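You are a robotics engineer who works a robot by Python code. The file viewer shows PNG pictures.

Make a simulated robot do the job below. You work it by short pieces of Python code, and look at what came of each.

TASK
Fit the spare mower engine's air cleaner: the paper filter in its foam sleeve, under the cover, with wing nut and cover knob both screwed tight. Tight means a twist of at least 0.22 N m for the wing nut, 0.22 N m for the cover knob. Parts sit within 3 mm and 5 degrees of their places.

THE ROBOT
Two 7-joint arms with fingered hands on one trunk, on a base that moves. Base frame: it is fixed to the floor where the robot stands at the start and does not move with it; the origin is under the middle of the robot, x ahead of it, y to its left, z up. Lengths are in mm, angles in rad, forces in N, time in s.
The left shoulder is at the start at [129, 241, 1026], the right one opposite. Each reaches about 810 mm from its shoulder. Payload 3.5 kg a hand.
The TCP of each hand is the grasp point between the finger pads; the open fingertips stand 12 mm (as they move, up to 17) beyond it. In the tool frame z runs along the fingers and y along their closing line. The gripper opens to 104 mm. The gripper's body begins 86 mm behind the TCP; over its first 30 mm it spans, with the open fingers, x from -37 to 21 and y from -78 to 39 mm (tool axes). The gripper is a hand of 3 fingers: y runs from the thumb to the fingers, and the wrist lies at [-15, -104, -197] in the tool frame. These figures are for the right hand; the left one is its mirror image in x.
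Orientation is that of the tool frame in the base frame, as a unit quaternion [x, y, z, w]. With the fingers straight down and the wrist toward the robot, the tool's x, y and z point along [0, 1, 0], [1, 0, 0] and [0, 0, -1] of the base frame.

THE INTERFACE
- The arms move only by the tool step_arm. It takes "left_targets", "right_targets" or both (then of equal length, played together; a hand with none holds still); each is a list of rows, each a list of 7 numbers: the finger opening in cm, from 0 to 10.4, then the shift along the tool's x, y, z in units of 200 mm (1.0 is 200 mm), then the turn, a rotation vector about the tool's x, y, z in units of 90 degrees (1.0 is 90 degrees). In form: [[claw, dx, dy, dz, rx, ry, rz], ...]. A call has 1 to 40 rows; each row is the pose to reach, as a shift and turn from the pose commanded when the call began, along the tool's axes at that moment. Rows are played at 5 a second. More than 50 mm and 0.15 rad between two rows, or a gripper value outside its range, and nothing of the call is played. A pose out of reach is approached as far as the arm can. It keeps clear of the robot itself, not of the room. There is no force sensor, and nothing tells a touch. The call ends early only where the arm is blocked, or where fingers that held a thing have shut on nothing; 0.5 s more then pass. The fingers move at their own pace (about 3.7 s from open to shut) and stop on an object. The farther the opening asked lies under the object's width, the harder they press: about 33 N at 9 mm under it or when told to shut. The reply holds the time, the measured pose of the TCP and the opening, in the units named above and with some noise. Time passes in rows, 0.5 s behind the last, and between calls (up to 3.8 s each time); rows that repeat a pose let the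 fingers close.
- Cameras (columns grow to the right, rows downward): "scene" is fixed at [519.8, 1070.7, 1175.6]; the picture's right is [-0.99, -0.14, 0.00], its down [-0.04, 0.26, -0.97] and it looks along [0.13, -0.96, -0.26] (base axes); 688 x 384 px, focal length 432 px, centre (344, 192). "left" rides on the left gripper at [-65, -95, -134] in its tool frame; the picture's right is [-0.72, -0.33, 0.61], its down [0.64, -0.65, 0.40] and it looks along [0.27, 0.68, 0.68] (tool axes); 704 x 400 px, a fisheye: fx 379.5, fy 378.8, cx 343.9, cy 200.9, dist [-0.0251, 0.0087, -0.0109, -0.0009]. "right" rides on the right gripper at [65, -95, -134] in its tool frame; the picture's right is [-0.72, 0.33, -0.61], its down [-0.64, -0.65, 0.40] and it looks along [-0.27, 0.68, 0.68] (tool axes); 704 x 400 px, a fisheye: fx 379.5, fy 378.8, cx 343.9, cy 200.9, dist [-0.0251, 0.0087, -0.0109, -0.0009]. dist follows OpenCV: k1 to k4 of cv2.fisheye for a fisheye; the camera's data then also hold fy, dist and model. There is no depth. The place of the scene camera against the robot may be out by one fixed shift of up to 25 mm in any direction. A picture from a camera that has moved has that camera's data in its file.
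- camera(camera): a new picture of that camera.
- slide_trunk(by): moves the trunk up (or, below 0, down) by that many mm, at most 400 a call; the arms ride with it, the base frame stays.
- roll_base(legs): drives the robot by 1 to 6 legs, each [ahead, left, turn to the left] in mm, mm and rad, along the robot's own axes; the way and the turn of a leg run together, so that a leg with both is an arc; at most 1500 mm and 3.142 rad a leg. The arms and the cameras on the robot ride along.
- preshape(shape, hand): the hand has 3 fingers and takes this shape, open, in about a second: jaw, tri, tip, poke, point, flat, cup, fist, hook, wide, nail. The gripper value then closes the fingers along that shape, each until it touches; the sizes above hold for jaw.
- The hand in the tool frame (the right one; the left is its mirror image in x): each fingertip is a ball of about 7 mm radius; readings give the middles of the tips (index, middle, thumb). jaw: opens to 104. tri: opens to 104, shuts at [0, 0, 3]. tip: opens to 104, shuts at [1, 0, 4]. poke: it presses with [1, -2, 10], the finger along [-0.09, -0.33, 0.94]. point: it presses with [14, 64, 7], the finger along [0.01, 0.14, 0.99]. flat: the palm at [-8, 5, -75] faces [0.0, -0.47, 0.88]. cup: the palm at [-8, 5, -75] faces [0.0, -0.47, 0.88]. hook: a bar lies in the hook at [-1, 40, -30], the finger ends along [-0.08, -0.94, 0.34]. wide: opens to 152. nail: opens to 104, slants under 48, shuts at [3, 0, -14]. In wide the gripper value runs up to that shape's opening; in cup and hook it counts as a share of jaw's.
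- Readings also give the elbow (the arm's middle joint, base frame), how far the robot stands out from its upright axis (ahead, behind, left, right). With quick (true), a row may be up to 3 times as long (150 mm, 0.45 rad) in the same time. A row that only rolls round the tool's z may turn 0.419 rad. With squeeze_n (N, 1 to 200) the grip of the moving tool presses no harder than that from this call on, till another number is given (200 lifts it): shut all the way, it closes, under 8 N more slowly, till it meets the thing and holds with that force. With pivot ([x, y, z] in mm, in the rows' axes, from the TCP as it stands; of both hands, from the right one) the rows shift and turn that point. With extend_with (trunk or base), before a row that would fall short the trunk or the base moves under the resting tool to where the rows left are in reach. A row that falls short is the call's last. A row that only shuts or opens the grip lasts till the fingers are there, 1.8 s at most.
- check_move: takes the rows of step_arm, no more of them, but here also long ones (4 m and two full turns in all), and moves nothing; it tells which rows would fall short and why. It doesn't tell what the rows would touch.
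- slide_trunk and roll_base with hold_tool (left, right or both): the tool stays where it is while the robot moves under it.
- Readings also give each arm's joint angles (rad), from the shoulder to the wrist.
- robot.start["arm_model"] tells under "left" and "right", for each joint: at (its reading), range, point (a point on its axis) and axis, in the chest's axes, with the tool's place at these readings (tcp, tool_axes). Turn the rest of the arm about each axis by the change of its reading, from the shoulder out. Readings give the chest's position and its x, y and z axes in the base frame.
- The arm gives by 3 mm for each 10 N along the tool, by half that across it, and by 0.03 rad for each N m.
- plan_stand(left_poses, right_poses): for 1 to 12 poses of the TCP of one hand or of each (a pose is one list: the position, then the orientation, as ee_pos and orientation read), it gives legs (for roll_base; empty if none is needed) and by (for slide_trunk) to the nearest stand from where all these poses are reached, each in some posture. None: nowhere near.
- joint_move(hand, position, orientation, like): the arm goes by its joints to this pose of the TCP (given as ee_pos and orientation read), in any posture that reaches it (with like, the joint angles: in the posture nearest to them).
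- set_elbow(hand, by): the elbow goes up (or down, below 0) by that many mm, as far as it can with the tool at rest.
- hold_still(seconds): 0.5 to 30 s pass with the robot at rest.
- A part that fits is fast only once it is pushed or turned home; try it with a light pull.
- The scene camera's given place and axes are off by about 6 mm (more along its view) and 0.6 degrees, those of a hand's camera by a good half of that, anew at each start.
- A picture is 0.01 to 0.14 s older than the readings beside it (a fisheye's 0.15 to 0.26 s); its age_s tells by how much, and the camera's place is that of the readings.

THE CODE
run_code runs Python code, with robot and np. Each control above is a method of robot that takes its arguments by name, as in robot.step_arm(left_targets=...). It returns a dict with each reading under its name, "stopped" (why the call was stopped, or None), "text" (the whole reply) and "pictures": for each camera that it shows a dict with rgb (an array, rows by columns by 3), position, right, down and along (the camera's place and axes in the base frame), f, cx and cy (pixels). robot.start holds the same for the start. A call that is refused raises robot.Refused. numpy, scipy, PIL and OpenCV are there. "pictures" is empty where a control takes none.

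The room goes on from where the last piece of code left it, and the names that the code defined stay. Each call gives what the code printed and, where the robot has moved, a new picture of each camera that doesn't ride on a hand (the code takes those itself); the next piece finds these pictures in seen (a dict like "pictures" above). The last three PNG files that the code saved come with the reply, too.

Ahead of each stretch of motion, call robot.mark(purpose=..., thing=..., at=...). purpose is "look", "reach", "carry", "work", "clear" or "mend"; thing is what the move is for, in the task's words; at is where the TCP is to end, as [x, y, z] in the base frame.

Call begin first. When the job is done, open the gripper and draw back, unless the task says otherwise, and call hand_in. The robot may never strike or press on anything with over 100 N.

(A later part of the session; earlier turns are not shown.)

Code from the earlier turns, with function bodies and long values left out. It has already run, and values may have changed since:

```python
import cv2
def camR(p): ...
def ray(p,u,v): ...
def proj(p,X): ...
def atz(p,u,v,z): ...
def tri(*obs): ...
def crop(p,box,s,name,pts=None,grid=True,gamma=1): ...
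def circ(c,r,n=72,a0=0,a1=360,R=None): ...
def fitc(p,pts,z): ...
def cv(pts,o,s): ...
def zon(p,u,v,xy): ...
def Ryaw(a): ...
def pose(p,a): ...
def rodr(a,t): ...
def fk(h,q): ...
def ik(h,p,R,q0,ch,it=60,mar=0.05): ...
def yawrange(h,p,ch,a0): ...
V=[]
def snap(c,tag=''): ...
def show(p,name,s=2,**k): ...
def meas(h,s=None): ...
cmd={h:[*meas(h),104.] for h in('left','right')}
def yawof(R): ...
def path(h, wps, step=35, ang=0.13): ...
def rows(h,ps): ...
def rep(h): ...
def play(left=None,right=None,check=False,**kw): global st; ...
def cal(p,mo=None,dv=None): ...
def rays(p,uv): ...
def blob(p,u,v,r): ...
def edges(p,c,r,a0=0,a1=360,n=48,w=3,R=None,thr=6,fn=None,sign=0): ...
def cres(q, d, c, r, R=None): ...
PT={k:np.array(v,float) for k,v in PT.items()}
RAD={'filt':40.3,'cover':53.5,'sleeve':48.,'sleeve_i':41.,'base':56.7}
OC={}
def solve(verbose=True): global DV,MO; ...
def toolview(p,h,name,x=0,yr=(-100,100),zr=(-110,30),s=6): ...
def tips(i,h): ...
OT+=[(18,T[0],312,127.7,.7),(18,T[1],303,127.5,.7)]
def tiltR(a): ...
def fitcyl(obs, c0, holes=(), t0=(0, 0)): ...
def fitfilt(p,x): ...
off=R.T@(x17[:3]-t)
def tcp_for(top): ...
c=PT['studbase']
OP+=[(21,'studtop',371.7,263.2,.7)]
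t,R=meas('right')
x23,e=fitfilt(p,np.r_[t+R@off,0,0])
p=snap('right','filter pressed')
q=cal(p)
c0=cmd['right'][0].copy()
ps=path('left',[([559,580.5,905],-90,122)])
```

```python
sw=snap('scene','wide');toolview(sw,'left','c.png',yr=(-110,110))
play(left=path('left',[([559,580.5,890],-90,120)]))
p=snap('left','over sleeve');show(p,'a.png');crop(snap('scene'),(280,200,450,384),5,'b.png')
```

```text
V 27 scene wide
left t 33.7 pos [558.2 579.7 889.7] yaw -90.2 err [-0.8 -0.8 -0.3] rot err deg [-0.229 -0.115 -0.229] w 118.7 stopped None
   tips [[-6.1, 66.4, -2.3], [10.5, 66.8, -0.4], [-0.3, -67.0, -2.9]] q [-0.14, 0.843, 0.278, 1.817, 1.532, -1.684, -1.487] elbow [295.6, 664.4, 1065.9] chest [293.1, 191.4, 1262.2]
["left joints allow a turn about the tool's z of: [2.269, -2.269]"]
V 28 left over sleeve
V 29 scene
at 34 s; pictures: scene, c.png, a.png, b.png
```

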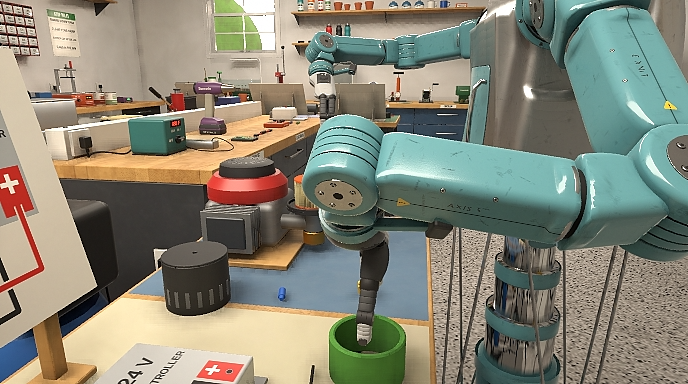

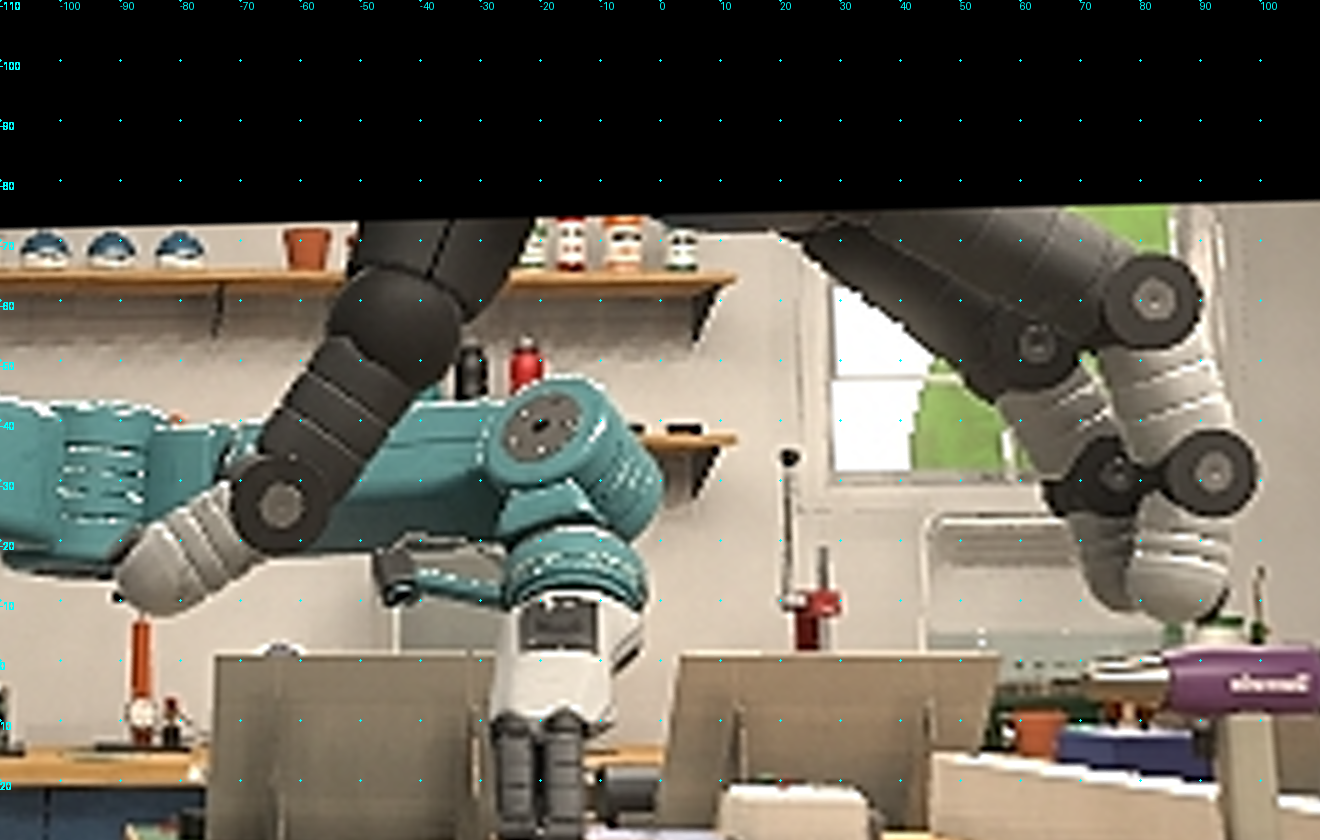

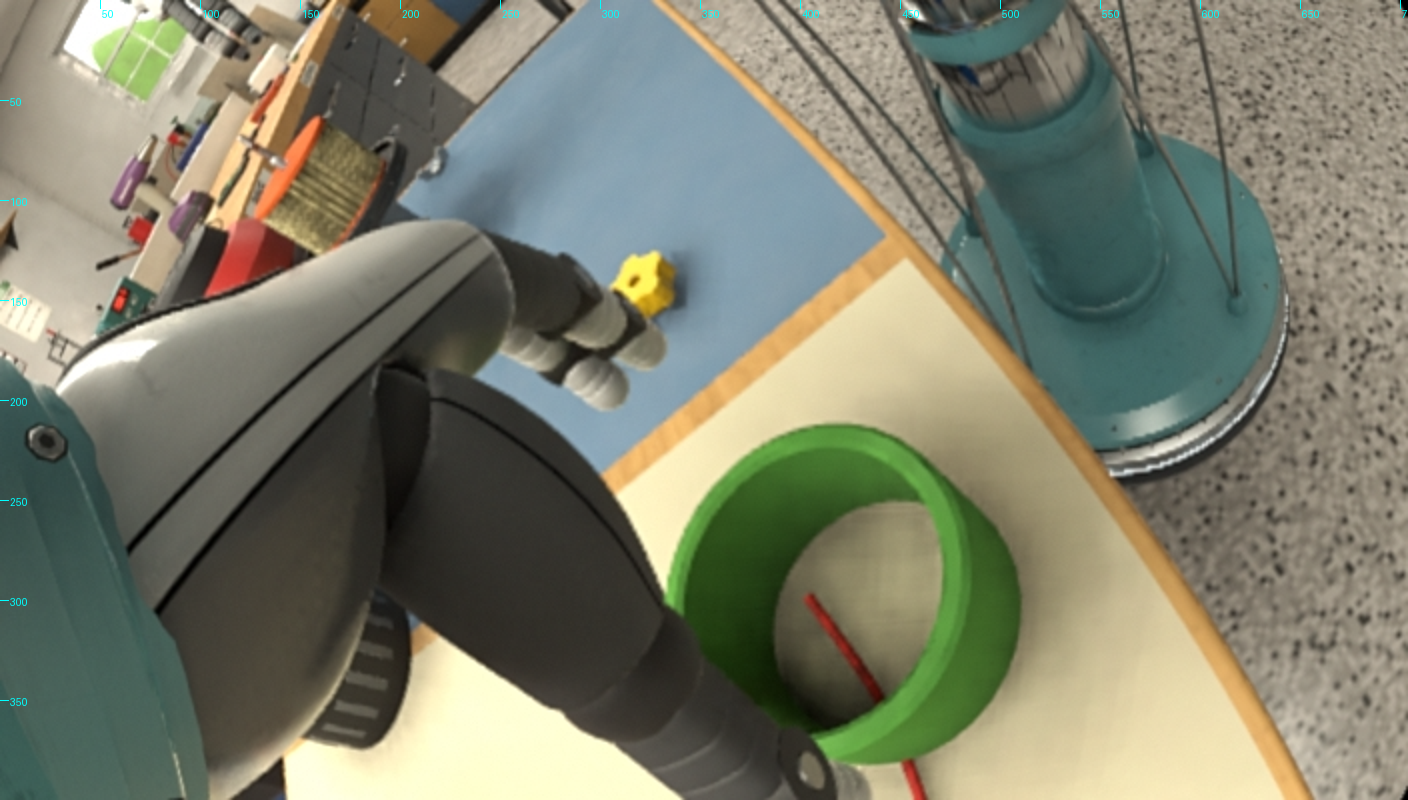

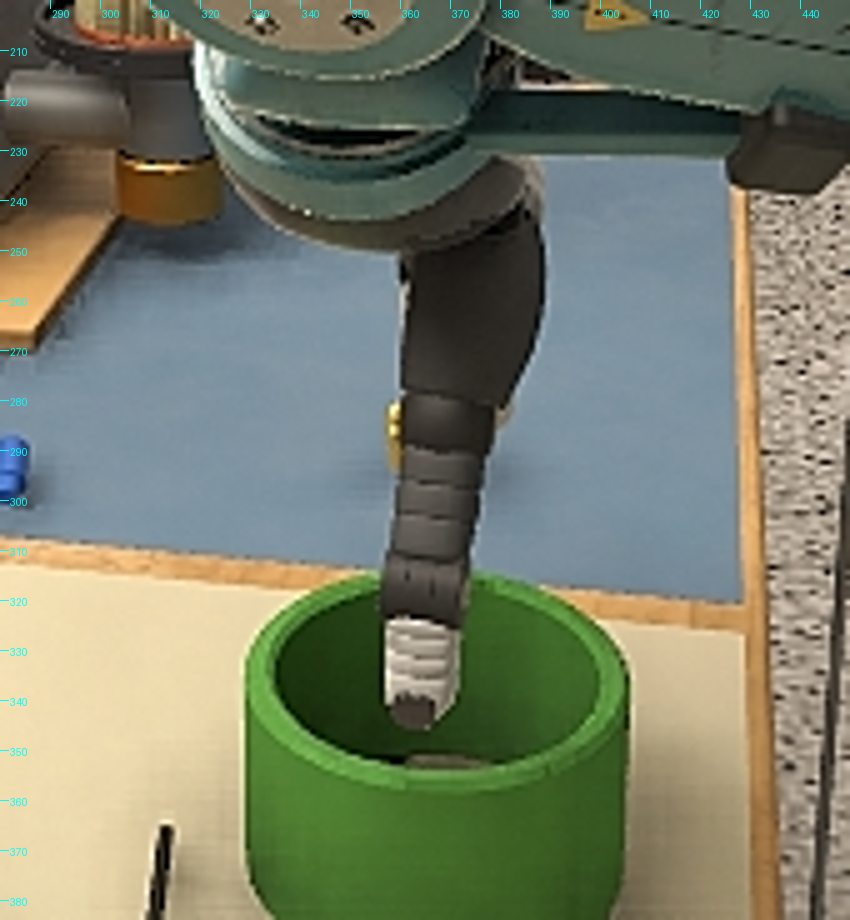

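```python
OP+=[(26,'nut',*blob(V[26],199.5,331.3,6),.5),(26,'knob',*blob(V[26],318,83.5,3),.7),(26,'matc',296,39.5,1),(26,'woodB',262.5,286,1.5),(28,'knob',*blob(V[28],317.3,140.3,5),.5),(28,'matc',443.5,118.5,1)]
crop(V[28],(270,110,400,215),8,'a.png');crop(V[28],(100,50,240,130),8,'b.png');crop(V[28],(320,200,520,400),6,'c.png')
```

```text
at 34 s; pictures: a.png, b.png, c.png
```

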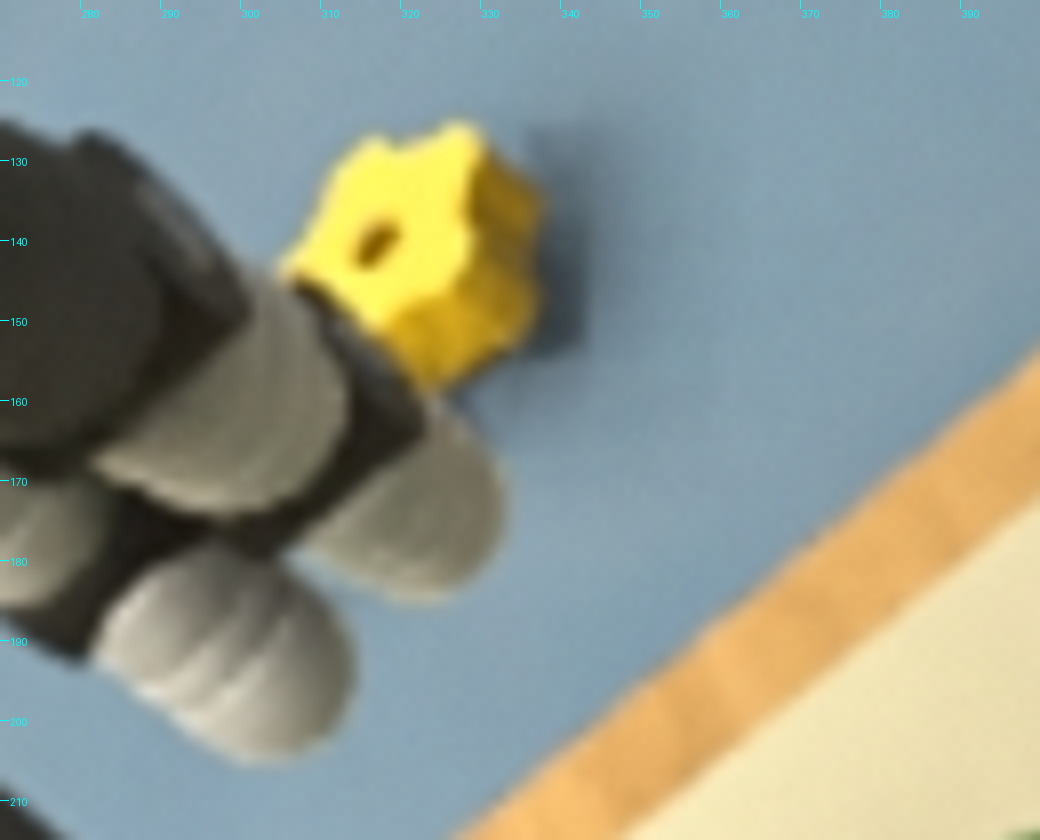

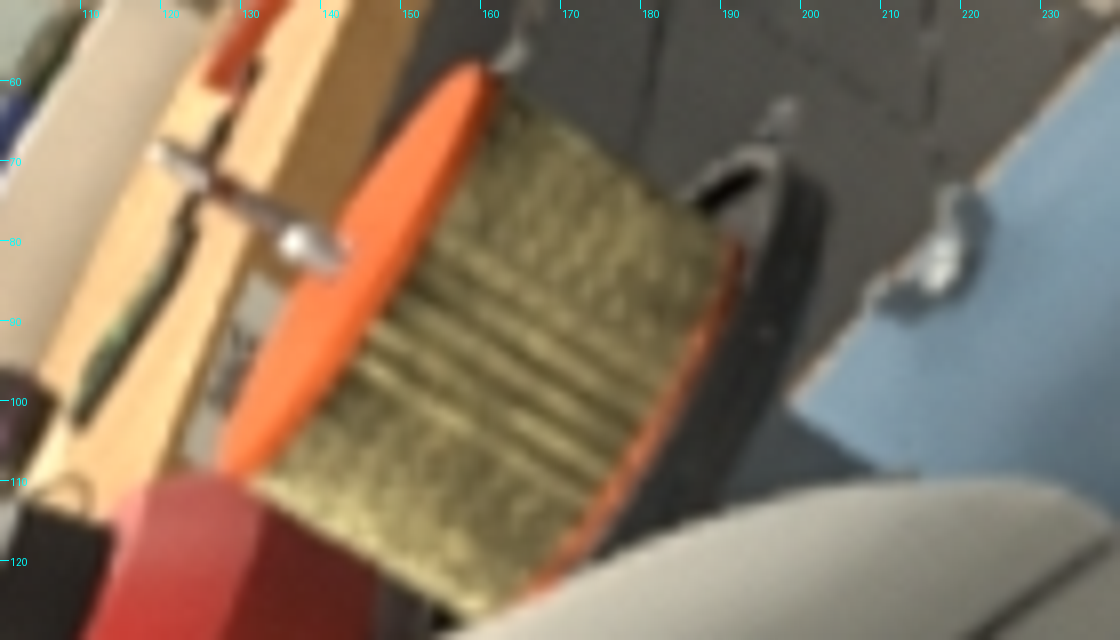

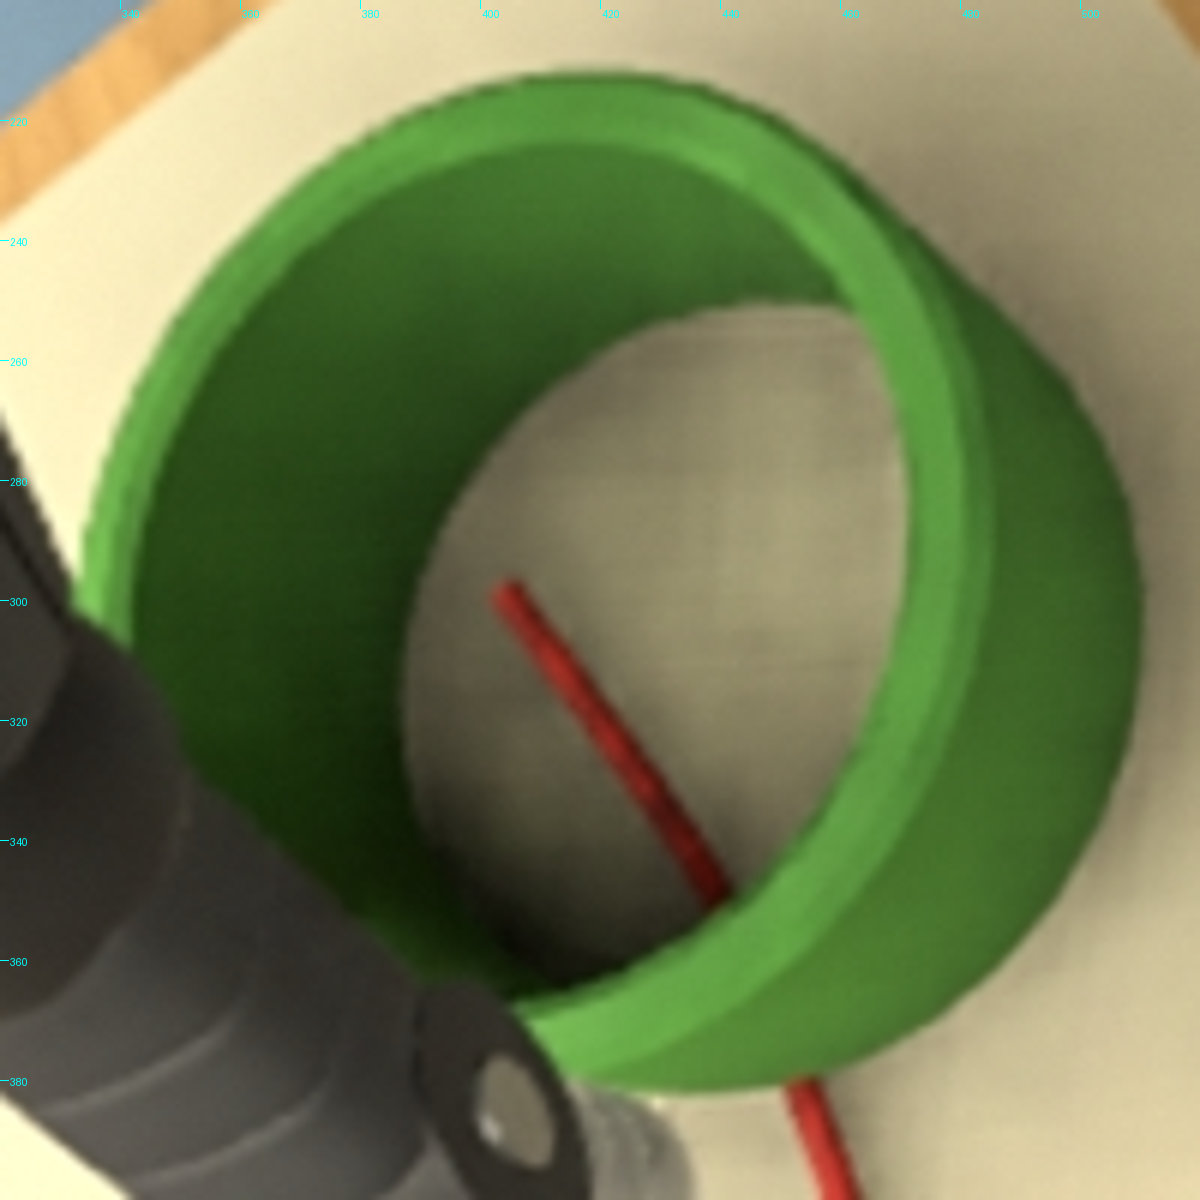

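```python
T=tips(28,'left');OT+=[(28,T[0],321.6,173.7,1.5),(28,T[1],303,194.2,1.5),(29,T[2],364,338.7,1)]
OP+=[(28,'studtop',118.8,68.5,.7),(28,'nut',215.8,82.5,1.2)]
solve(False)
for w in (7,3):
    OC[28,'sleeve_i']=edges(V[28],PT['sleeve'],RAD['sleeve_i'],105,335,w=w,n=40,fn=lambda a:a[...,1]-a[...,2],sign=1)
    for i in (0,1,3,5):
        OC.pop((i,'sleeve'),None);OC[i,'sleeve_i']=edges(V[i],PT['sleeve'],RAD['sleeve_i'],w=2.5,fn=lambda a:a[...,1]-a[...,2],sign=1,n=30)
    solve(w==3)
p=V[28];q=cal(p);cs=PT['sleeve']
e2=edges(p,cs-[0,0,55],47.5,110,205,w=7,n=30,fn=lambda a:a[...,2],sign=1);e3=edges(p,cs-[0,0,53],41,255,380,w=7,n=30,fn=lambda a:a[...,2],sign=-1);e4=edges(p,cs-[0,0,2],47.5,225,335,w=5,n=30,fn=lambda a:a[...,2],sign=1)
for z in (798,800,802): print(z,'outer bottom',fitc(q,e2,z))
for z in (800,803,806): print(z,'inner bottom',fitc(q,e3,z))
print('outer top',fitc(q,e4,cs[2]-2),'inner top',fitc(q,OC[28,'sleeve_i'],cs[2]))
crop(p,(320,200,520,400),5,'c.png',np.vstack([OC[28,'sleeve_i'],e2,e3,e4]))
```

```text
pt 0 cover [-0.16   1.603]
  pt 4 studbase [0.893 0.355]
  pt 28 studtop [-0.568  0.99 ]
  pt 28 nut [0.866 1.797]
  c 0 filt 48 mean 0.31 sd 0.55;  c 1 filt 48 mean 0.15 sd 0.31;  c 2 filt 37 mean 0.03 sd 0.28;  c 5 filt 47 mean -0.12 sd 0.43;  c 1 cover 47 mean 0.26 sd 0.74;  c 3 cover 42 mean -0.12 sd 0.44;  c 4 cover 47 mean 0.01 sd 0.47;  c 0 sleeve_i 30 mean 0.06 sd 0.27;  c 1 sleeve_i 30 mean 0.02 sd 0.25;  c 3 sleeve_i 30 mean 0.15 sd 0.41;  c 5 sleeve_i 27 mean -0.47 sd 0.43;  c 9 filt2 47 mean 0.30 sd 0.70;  c 11 filt2 33 mean -0.05 sd 0.66;  c 28 sleeve_i 33 mean -0.00 sd 0.34;  tip 5 [0.748 1.404]
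  tip 5 [-1.652 -0.333]
  tip 9 [ 0.325 -0.826]
  tip 9 [ 0.003 -0.832]
  tip 12 [-0.059  0.518]
  tip 12 [ 0.367 -0.272]
  tip 8 [-3.67  -2.997]
  tip 8 [-4.165  0.99 ]
  tip 11 [0.271 0.808]
  tip 11 [ 1.41  -0.705]
  tip 18 [ 0.48  -0.658]
  tip 18 [ 0.623 -0.527]
  tip 28 [2.606 0.085]
  tip 28 [ 3.16  -0.599]
  tip 29 [-0.087 -0.855]

scene [-0.119  0.098  0.161] [-1.836  5.356 17.137] +- [1.934 2.617 2.554]
left [-0.427  0.207  0.187] [-2.608 -0.32   0.068] +- [0.897 0.949 1.147]
right [ 0.098 -0.225  0.188] [-4.308  2.193 -1.234] +- [0.694 0.689 0.738]
filt [555.6 268.1 858.6] +- [0.5 0.6 0.7]
knob [576.5 380.4 819.7] +- [0.5 0.7 0.7]
studbase [707.4 190.2 911.8] +- [0.6 0.5 0.9]
studtop [707.2 190.3 999.2] +- [0.5 0.5 1. ]
nut [712.6 -16.1 807.5] +- [0.8 0.8 1.4]
woodA [737.8 308.6 810.1] +- [1.1 1.  1.4]
woodB [729.7  70.9 809.4] +- [1.6 1.3 2.4]
cover [855.5 437.9 884.1] +- [1.  0.8 1.2]
sleeve [559.6 582.  854.2] +- [0.6 0.8 0.8]
base [707.4 190.2 909. ] +- [  0.6   0.6 300. ]
matc [475.8 452.2 800. ] +- [0.7 1.  0.9]
filt2 [620.6 223.1 858.5] +- [0.5 0.6 0.7]
{'filt': np.float64(39.77), 'cover': np.float64(51.6), 'sleeve': np.float64(47.22), 'sleeve_i': np.float64(40.07), 'base': np.float64(56.7), 'filt2': np.float64(39.82)}
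798 outer bottom (array([561.647, 579.384]), np.float64(49.07), np.float64(0.23))
800 outer bottom (array([561.072, 580.211]), np.float64(48.64), np.float64(0.22))
802 outer bottom (array([560.497, 581.038]), np.float64(48.21), np.float64(0.22))
800 inner bottom (array([560.268, 581.348]), np.float64(41.49), np.float64(0.21))
803 inner bottom (array([559.416, 582.573]), np.float64(40.94), np.float64(0.2))
806 inner bottom (array([558.565, 583.798]), np.float64(40.39), np.float64(0.2))
outer top (array([560.162, 577.26 ]), np.float64(44.66), np.float64(0.74)) inner top (array([559.764, 582.135]), np.float64(40.15), np.float64(0.18))
at 34 s; pictures: c.png
```

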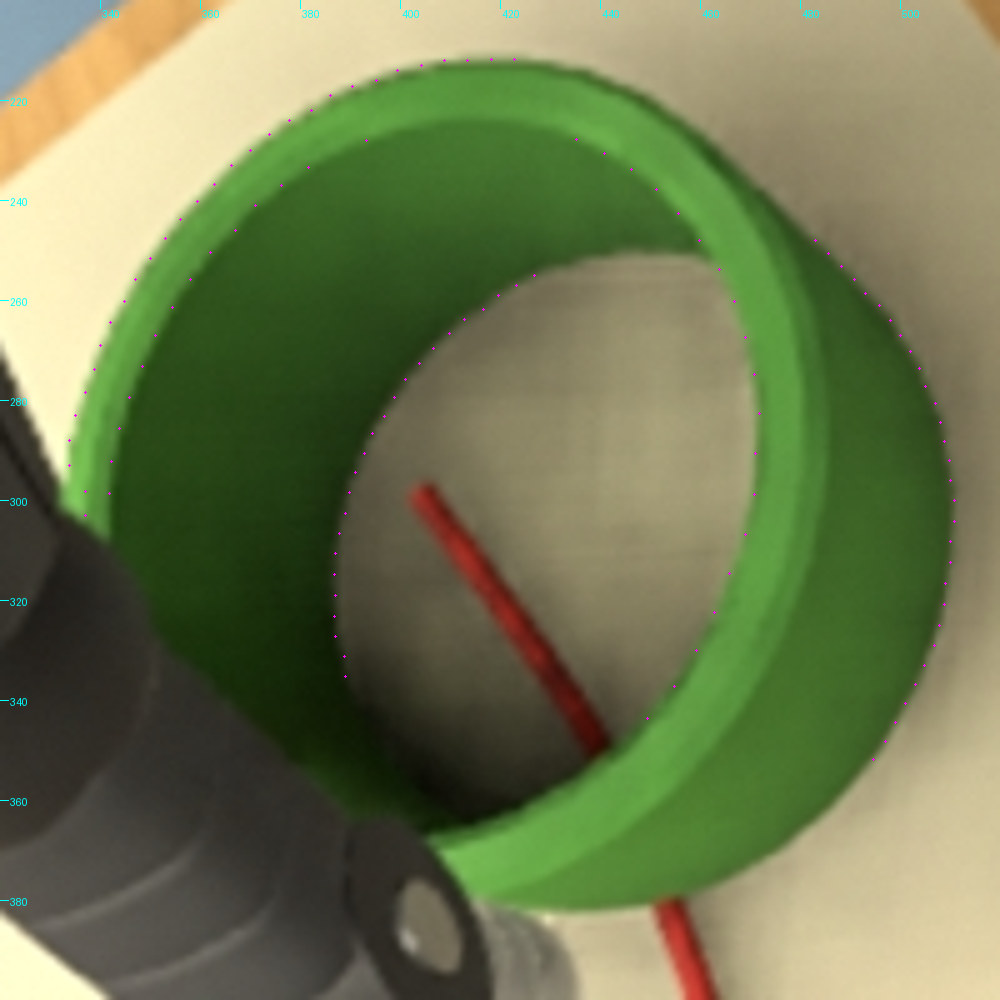

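```python
robot.mark(purpose='reach',thing='foam sleeve',at=[558.5,582,849])
play(left=path('left',[([559,582.5,868],-90,112,12),([559,582.5,849],-90,112,10)]))
if np.linalg.norm(meas('left')[0]-[558.4,582,849])<2.6:
    play(left=path('left',[(None,None,82),(None,None,82)]),squeeze_n=7)
p=snap('left','grip sleeve');show(p,'a.png');crop(snap('scene'),(280,200,450,384),5,'b.png')
```

```text
left t 35.0 pos [559.7 582.5 846.4] yaw -90.2 err [ 0.7  0.  -2.6] rot err deg [-0.     0.229 -0.229] w 108.4 stopped None
   tips [[-6.0, 65.0, 0.1], [10.8, 62.9, 2.7], [0.0, -65.7, -0.7]] q [-0.12, 0.806, 0.202, 1.705, 1.47, -1.627, -1.585] elbow [296.1, 654.6, 1054.6] chest [293.2, 191.4, 1262.2]
["left joints allow a turn about the tool's z of: [2.269, -2.094]"]
V 30 left grip sleeve
V 31 scene
at 35 s; pictures: scene, a.png, b.png
```

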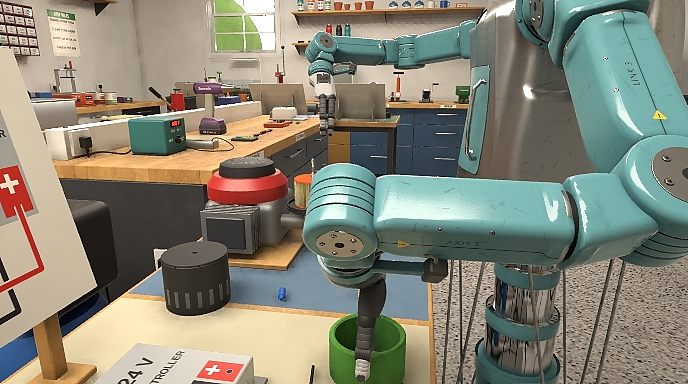

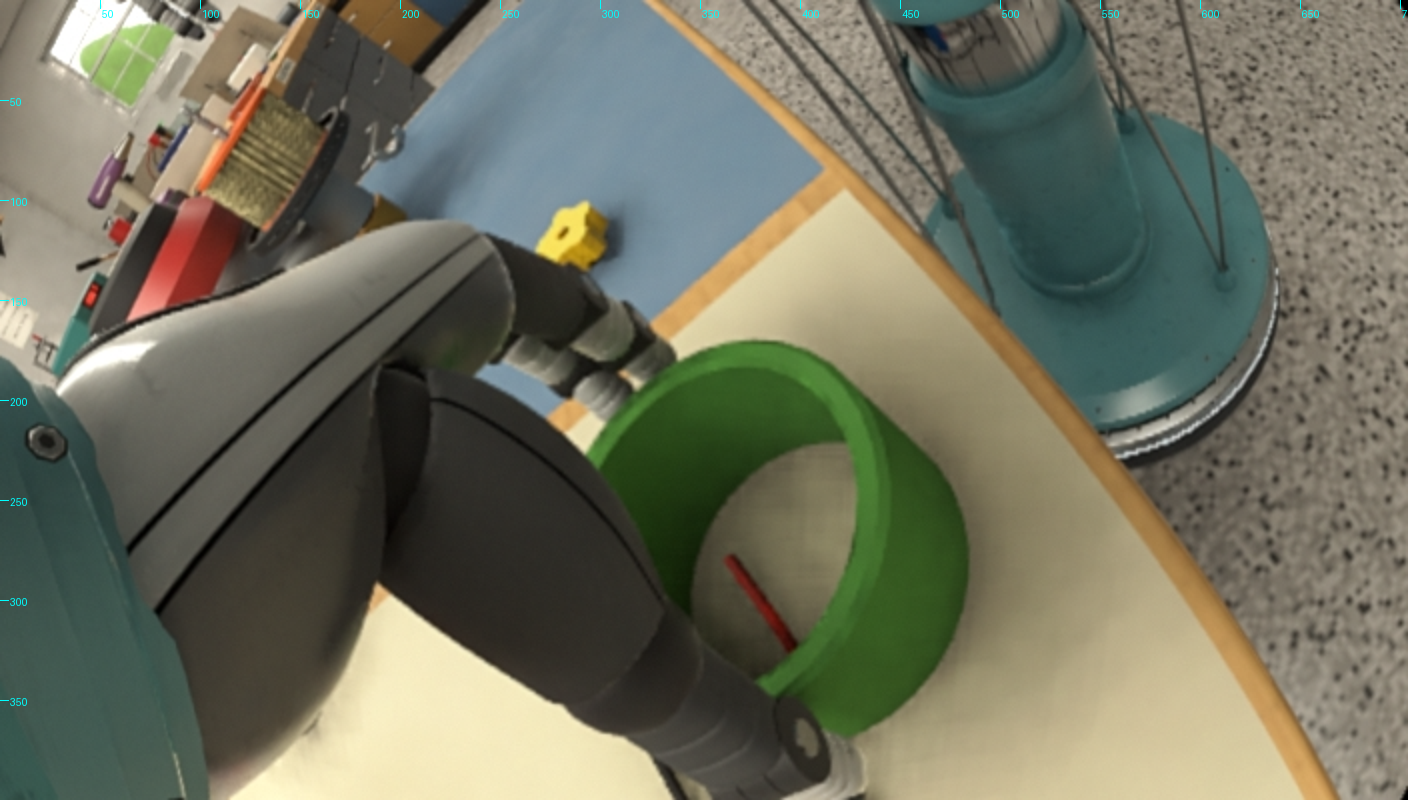

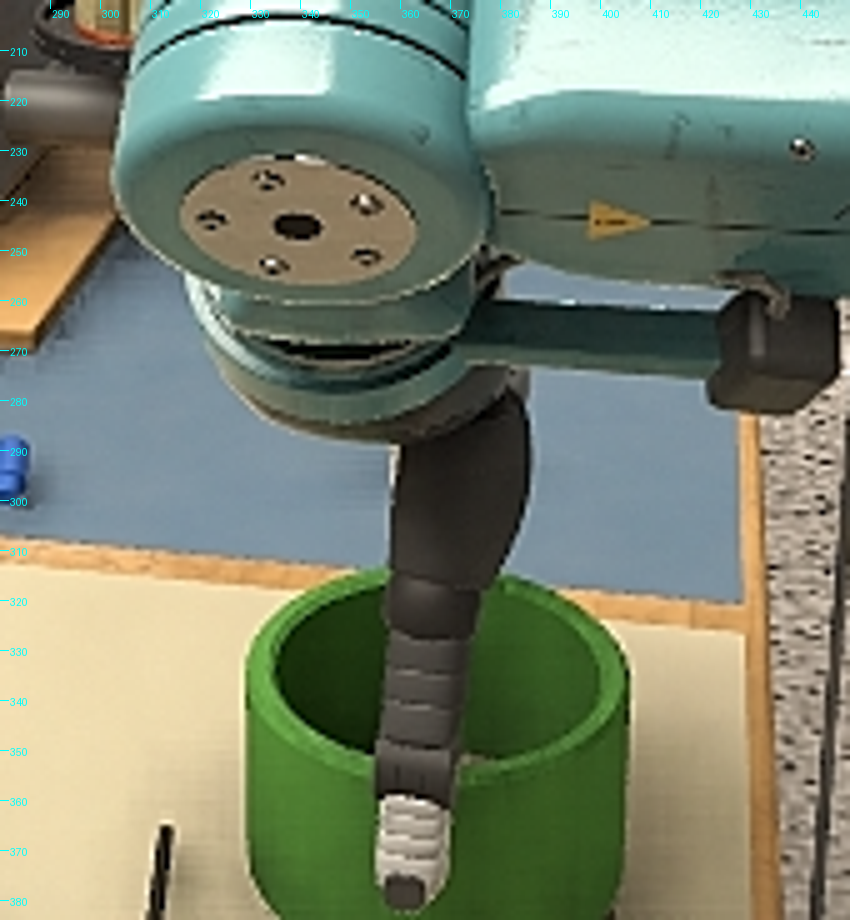

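```python
gb=lambda a:a[...,1]-a[...,2];gr=lambda a:2*a[...,1]-a[...,2]-a[...,0]
def fitsl(p,x,ws=(7,3)):
    for w in ws:
        R=tiltR(x[3:]);a=R[:,2]
        e1=edges(p,x[:3],40.1,125,320,w=w,n=40,fn=lambda a:a[...,1]-.7*a[...,2],sign=1,R=R,thr=3)
        e2=edges(p,x[:3]-50.5*a,47.8,110,205,w=w,n=24,fn=gr,sign=-1,R=R,thr=3);e3=edges(p,x[:3]-52*a,41.1,255,370,w=w,n=24,fn=gr,sign=1,R=R,thr=3)
        x=fitcyl([o for o in[(p,e1,0,40.1),(p,e2,-50.5,47.8),(p,e3,-52,41.1)] if len(o[1])],x[:3],(),x[3:])
    return x,np.vstack([e for e in(e1,e2,e3) if len(e)])
for i in (28,30):
    x,e=fitsl(V[i],np.r_[PT['sleeve'],0,0]);t,R=meas('left',V[i]['st']);print('tool',R.T@(x[:3]-t))
crop(V[30],(280,160,500,380),5,'c.png',e)
```

```text
fit [559.844 581.288 852.963] tilt deg [-0.186 -0.289] rms 0.43
fit [559.819 581.345 853.097] tilt deg [-0.12  -0.344] rms 0.44
tool [ 1.539 -1.797 36.599]
fit [559.73  579.156 853.256] tilt deg [ 0.001 -0.432] rms 0.47
fit [559.749 579.217 853.315] tilt deg [ 0.    -0.428] rms 0.50
tool [ 0.035  3.283 -6.915]
at 35 s; pictures: c.png
```

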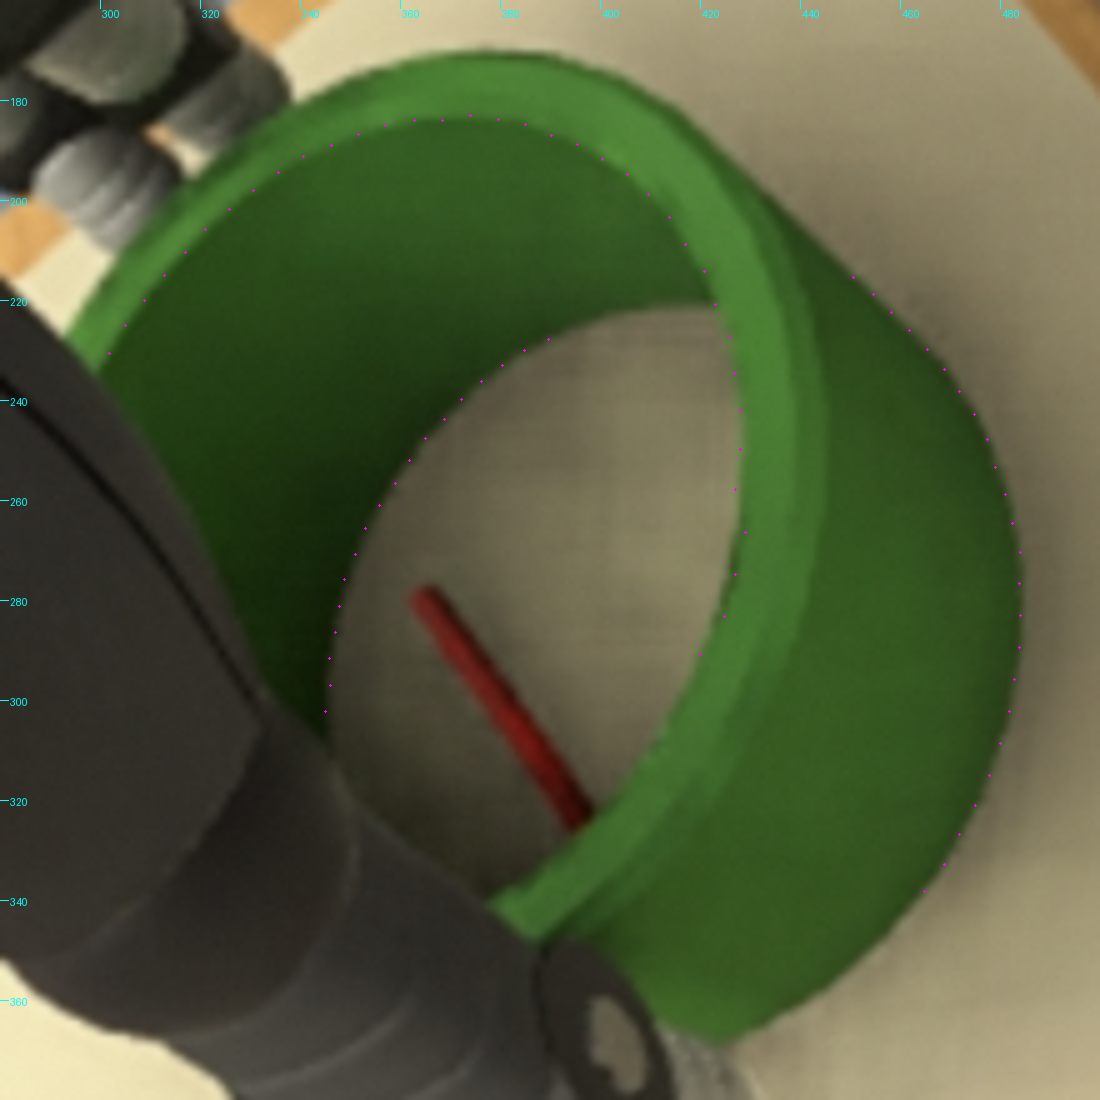

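```python
for i in (28,30):
    q=cal(V[i]);u=proj(q,PT['knob'])[0];print(i,u,blob(V[i],*u,5))
print(cv2.phaseCorrelate(gr(V[29]['rgb'][300:380,380:420].astype(float)),gr(V[31]['rgb'][300:380,380:420].astype(float))))
play(left=path('left',[([557.8,580.5,850.3],None,82),(None,None,82),(None,None,82)]),squeeze_n=7)
p=snap('left','grip sleeve');x,e=fitsl(p,x);t,R=meas('left');print('tool',R.T@(x[:3]-t));crop(p,(270,150,500,400),4,'a.png',e)
```

```text
28 [316.568 140.892] (np.float64(317.06812740527516), np.float64(140.6176354263325))
30 [282.301 115.064] (np.float64(281.68240957126255), np.float64(116.62179281171245))
((0.11140718943245886, -0.7515160507145779), 0.9294994672717793)
left t 36.1 pos [557.7 580.9 849.6] yaw -90.2 err [-0.1  0.4 -0.7] rot err deg [-0.115  0.115 -0.229] w 94.3 stopped None
   tips [[-6.3, 52.9, 4.3], [11.1, 50.9, 3.9], [-0.2, -55.8, 2.8]] q [-0.126, 0.806, 0.209, 1.719, 1.475, -1.628, -1.578] elbow [295.1, 656.4, 1054.0] chest [293.0, 191.2, 1262.3]
["left joints allow a turn about the tool's z of: [2.269, -2.094]"]
V 32 left grip sleeve
fit [559.528 581.771 855.198] tilt deg [-0.083 -0.267] rms 0.63
fit [559.428 581.86  855.388] tilt deg [-0.    -0.478] rms 0.56
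tool [ 1.712 -0.956 -5.794]
at 36 s; pictures: scene, a.png
```

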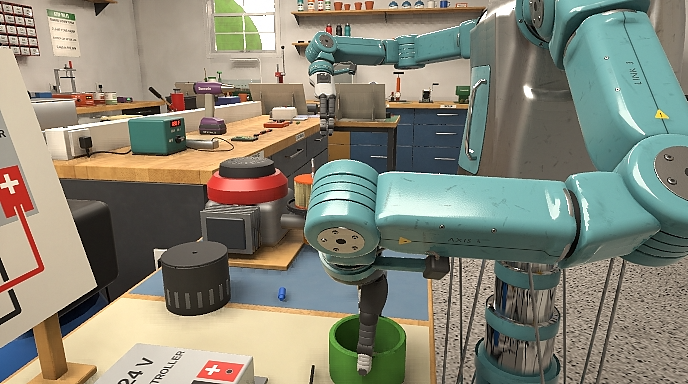

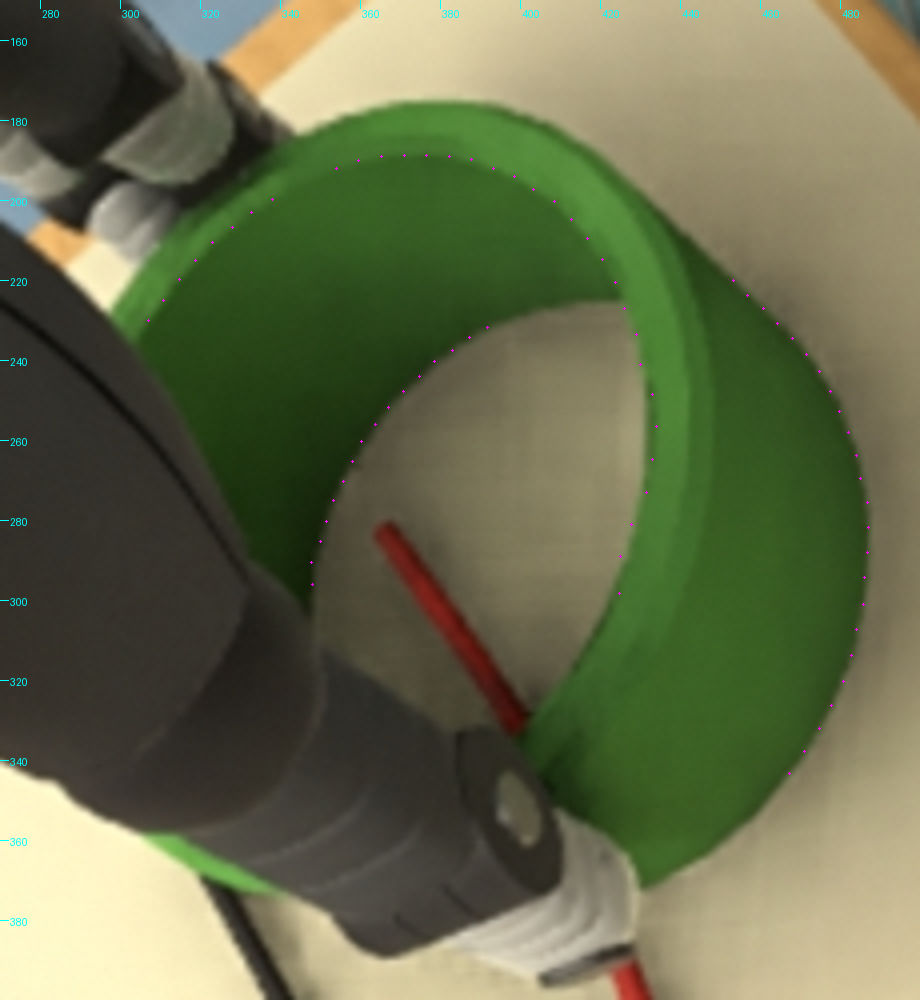

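```python
robot.mark(purpose='carry',thing='foam sleeve',at=[705.6,190,949])
play(left=path('left',[([557.8,580.5,860],None,None),([560,575,890],None,None,16)]),squeeze_n=10)
p=snap('left','lift sleeve');t,R=meas('left');x,e=fitsl(p,np.r_[t+R@[1.7,-1,-5.8],0,0]);print('tool',R.T@(x[:3]-t));crop(p,(270,150,560,400),4,'a.png',e)
play(left=path('left',[([610,430,1040],None,None),([670,280,1068],None,None),([705.6,190,1068],None,None),([705.6,190,945],None,None)]),check=True);
```

```text
left t 37.2 pos [562.7 573.8 886.1] yaw -90.1 err [ 2.7 -1.2 -3.9] rot err deg [ 0.115  0.115 -0.115] w 93.7 stopped None
   tips [[-6.3, 51.1, 4.6], [11.1, 50.9, 3.9], [-0.2, -55.8, 2.8]] q [-0.127, 0.841, 0.25, 1.824, 1.52, -1.67, -1.466] elbow [297.7, 661.2, 1064.5] chest [293.2, 191.4, 1262.2]
["left joints allow a turn about the tool's z of: [2.443, -2.269]"]
V 33 left lift sleeve
fit [562.155 575.35  891.214] tilt deg [ 0.866 -1.592] rms 1.24
fit [562.206 575.572 890.849] tilt deg [ 0.474 -1.627] rms 0.50
tool [-0.507 -1.78  -4.745]
19 rows: every row is in reach
left fingertips at the last pose, as now bent (base frame): [[699.0, 137.0, 938.0], [716.0, 138.0, 939.0], [706.0, 245.0, 941.0]]
at 37 s; pictures: scene, a.png
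```

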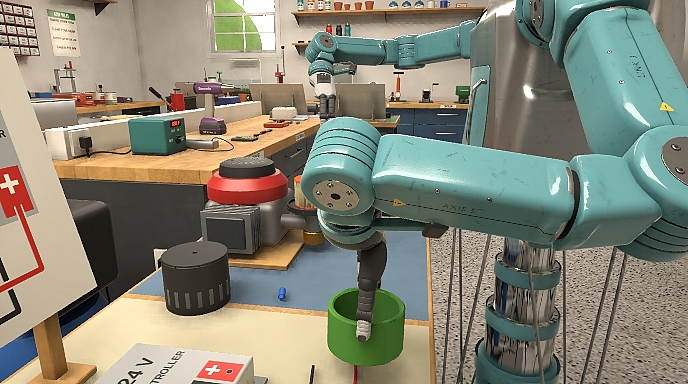

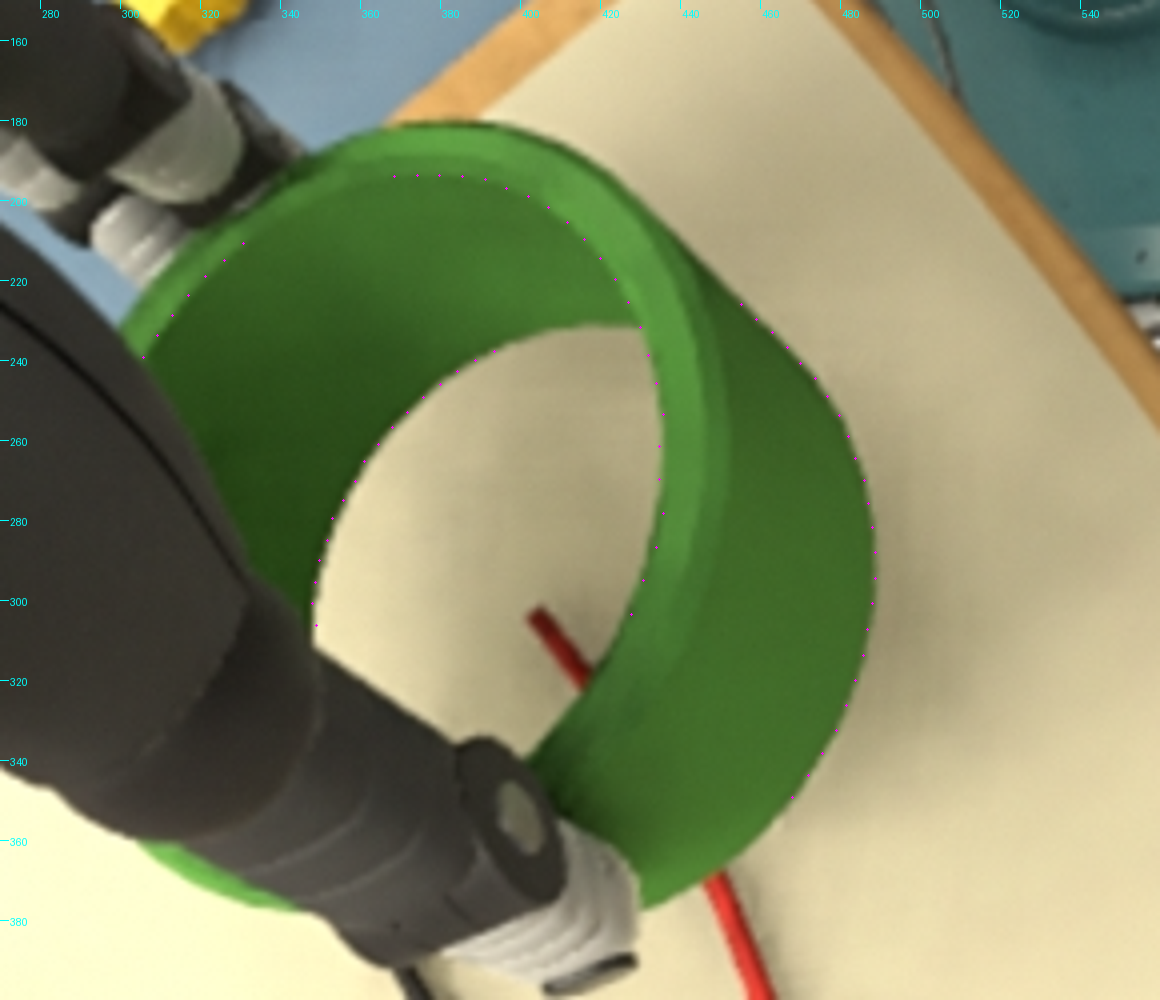

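```python
t,R=meas('left');offL=R.T@(x[:3]-t);Rl=tiltR(x[3:]).T@cmd['left'][1];stud=PT['studtop'][:2].copy()
def tcp_for(top): return np.array(top)-Rl@offL
play(left=path('left',[([610,430,1040],Rl,None),([665,290,1070],Rl,None),(tcp_for([*stud,1074]),Rl,None,25),(tcp_for([*stud,1024]),Rl,None,13)]))
p=snap('left','sleeve over filter');t,R=meas('left');x,e=fitsl(p,np.r_[t+R@offL,0,0]);print('tool',R.T@(x[:3]-t))
q=cal(p);ft=np.r_[stud,958.7]
crop(p,(270,150,560,400),4,'a.png',np.vstack([e,proj(q,PT['studtop']),proj(q,circ(ft,39.9)),proj(q,ft),proj(q,circ(np.r_[stud,906],56.5))]))
pr=snap('right','sleeve over filter');q=cal(pr)
crop(pr,(290,40,480,230),5,'b.png',np.vstack([proj(q,circ(ft,39.9)),proj(q,circ(x[:3]-[0,0,52],47.5))]))
ps_=snap('scene');q=cal(ps_);crop(ps_,(260,105,370,225),8,'c.png',np.vstack([proj(q,circ(ft,39.9)),proj(q,circ(x[:3]-[0,0,52],47.5))]))
```

```text
left t 41.8 pos [ 709.4  189.8 1018.7] yaw -90.1 err [ 1.819  1.348 -0.558] rot err deg [ 0.243 -0.023 -0.118] w 93.7 stopped None
   tips [[-6.3, 51.1, 4.6], [11.1, 50.9, 3.9], [-0.2, -55.8, 2.8]] q [1.012, 0.246, -0.806, 1.621, 1.267, -1.531, -0.532] elbow [563.1, 488.9, 1098.2] chest [293.2, 191.4, 1261.8]
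["left joints allow a turn about the tool's z of: [2.269, -3.665]"]
V 34 left sleeve over filter
fit [ 710.409  191.731 1021.853] tilt deg [0.076 0.133] rms 0.45
fit [ 710.349  191.527 1021.587] tilt deg [0.152 0.025] rms 0.56
tool [ 0.864 -1.717 -2.92 ]
V 35 right sleeve over filter
V 36 scene
at 42 s; pictures: scene, a.png, b.png, c.png
```

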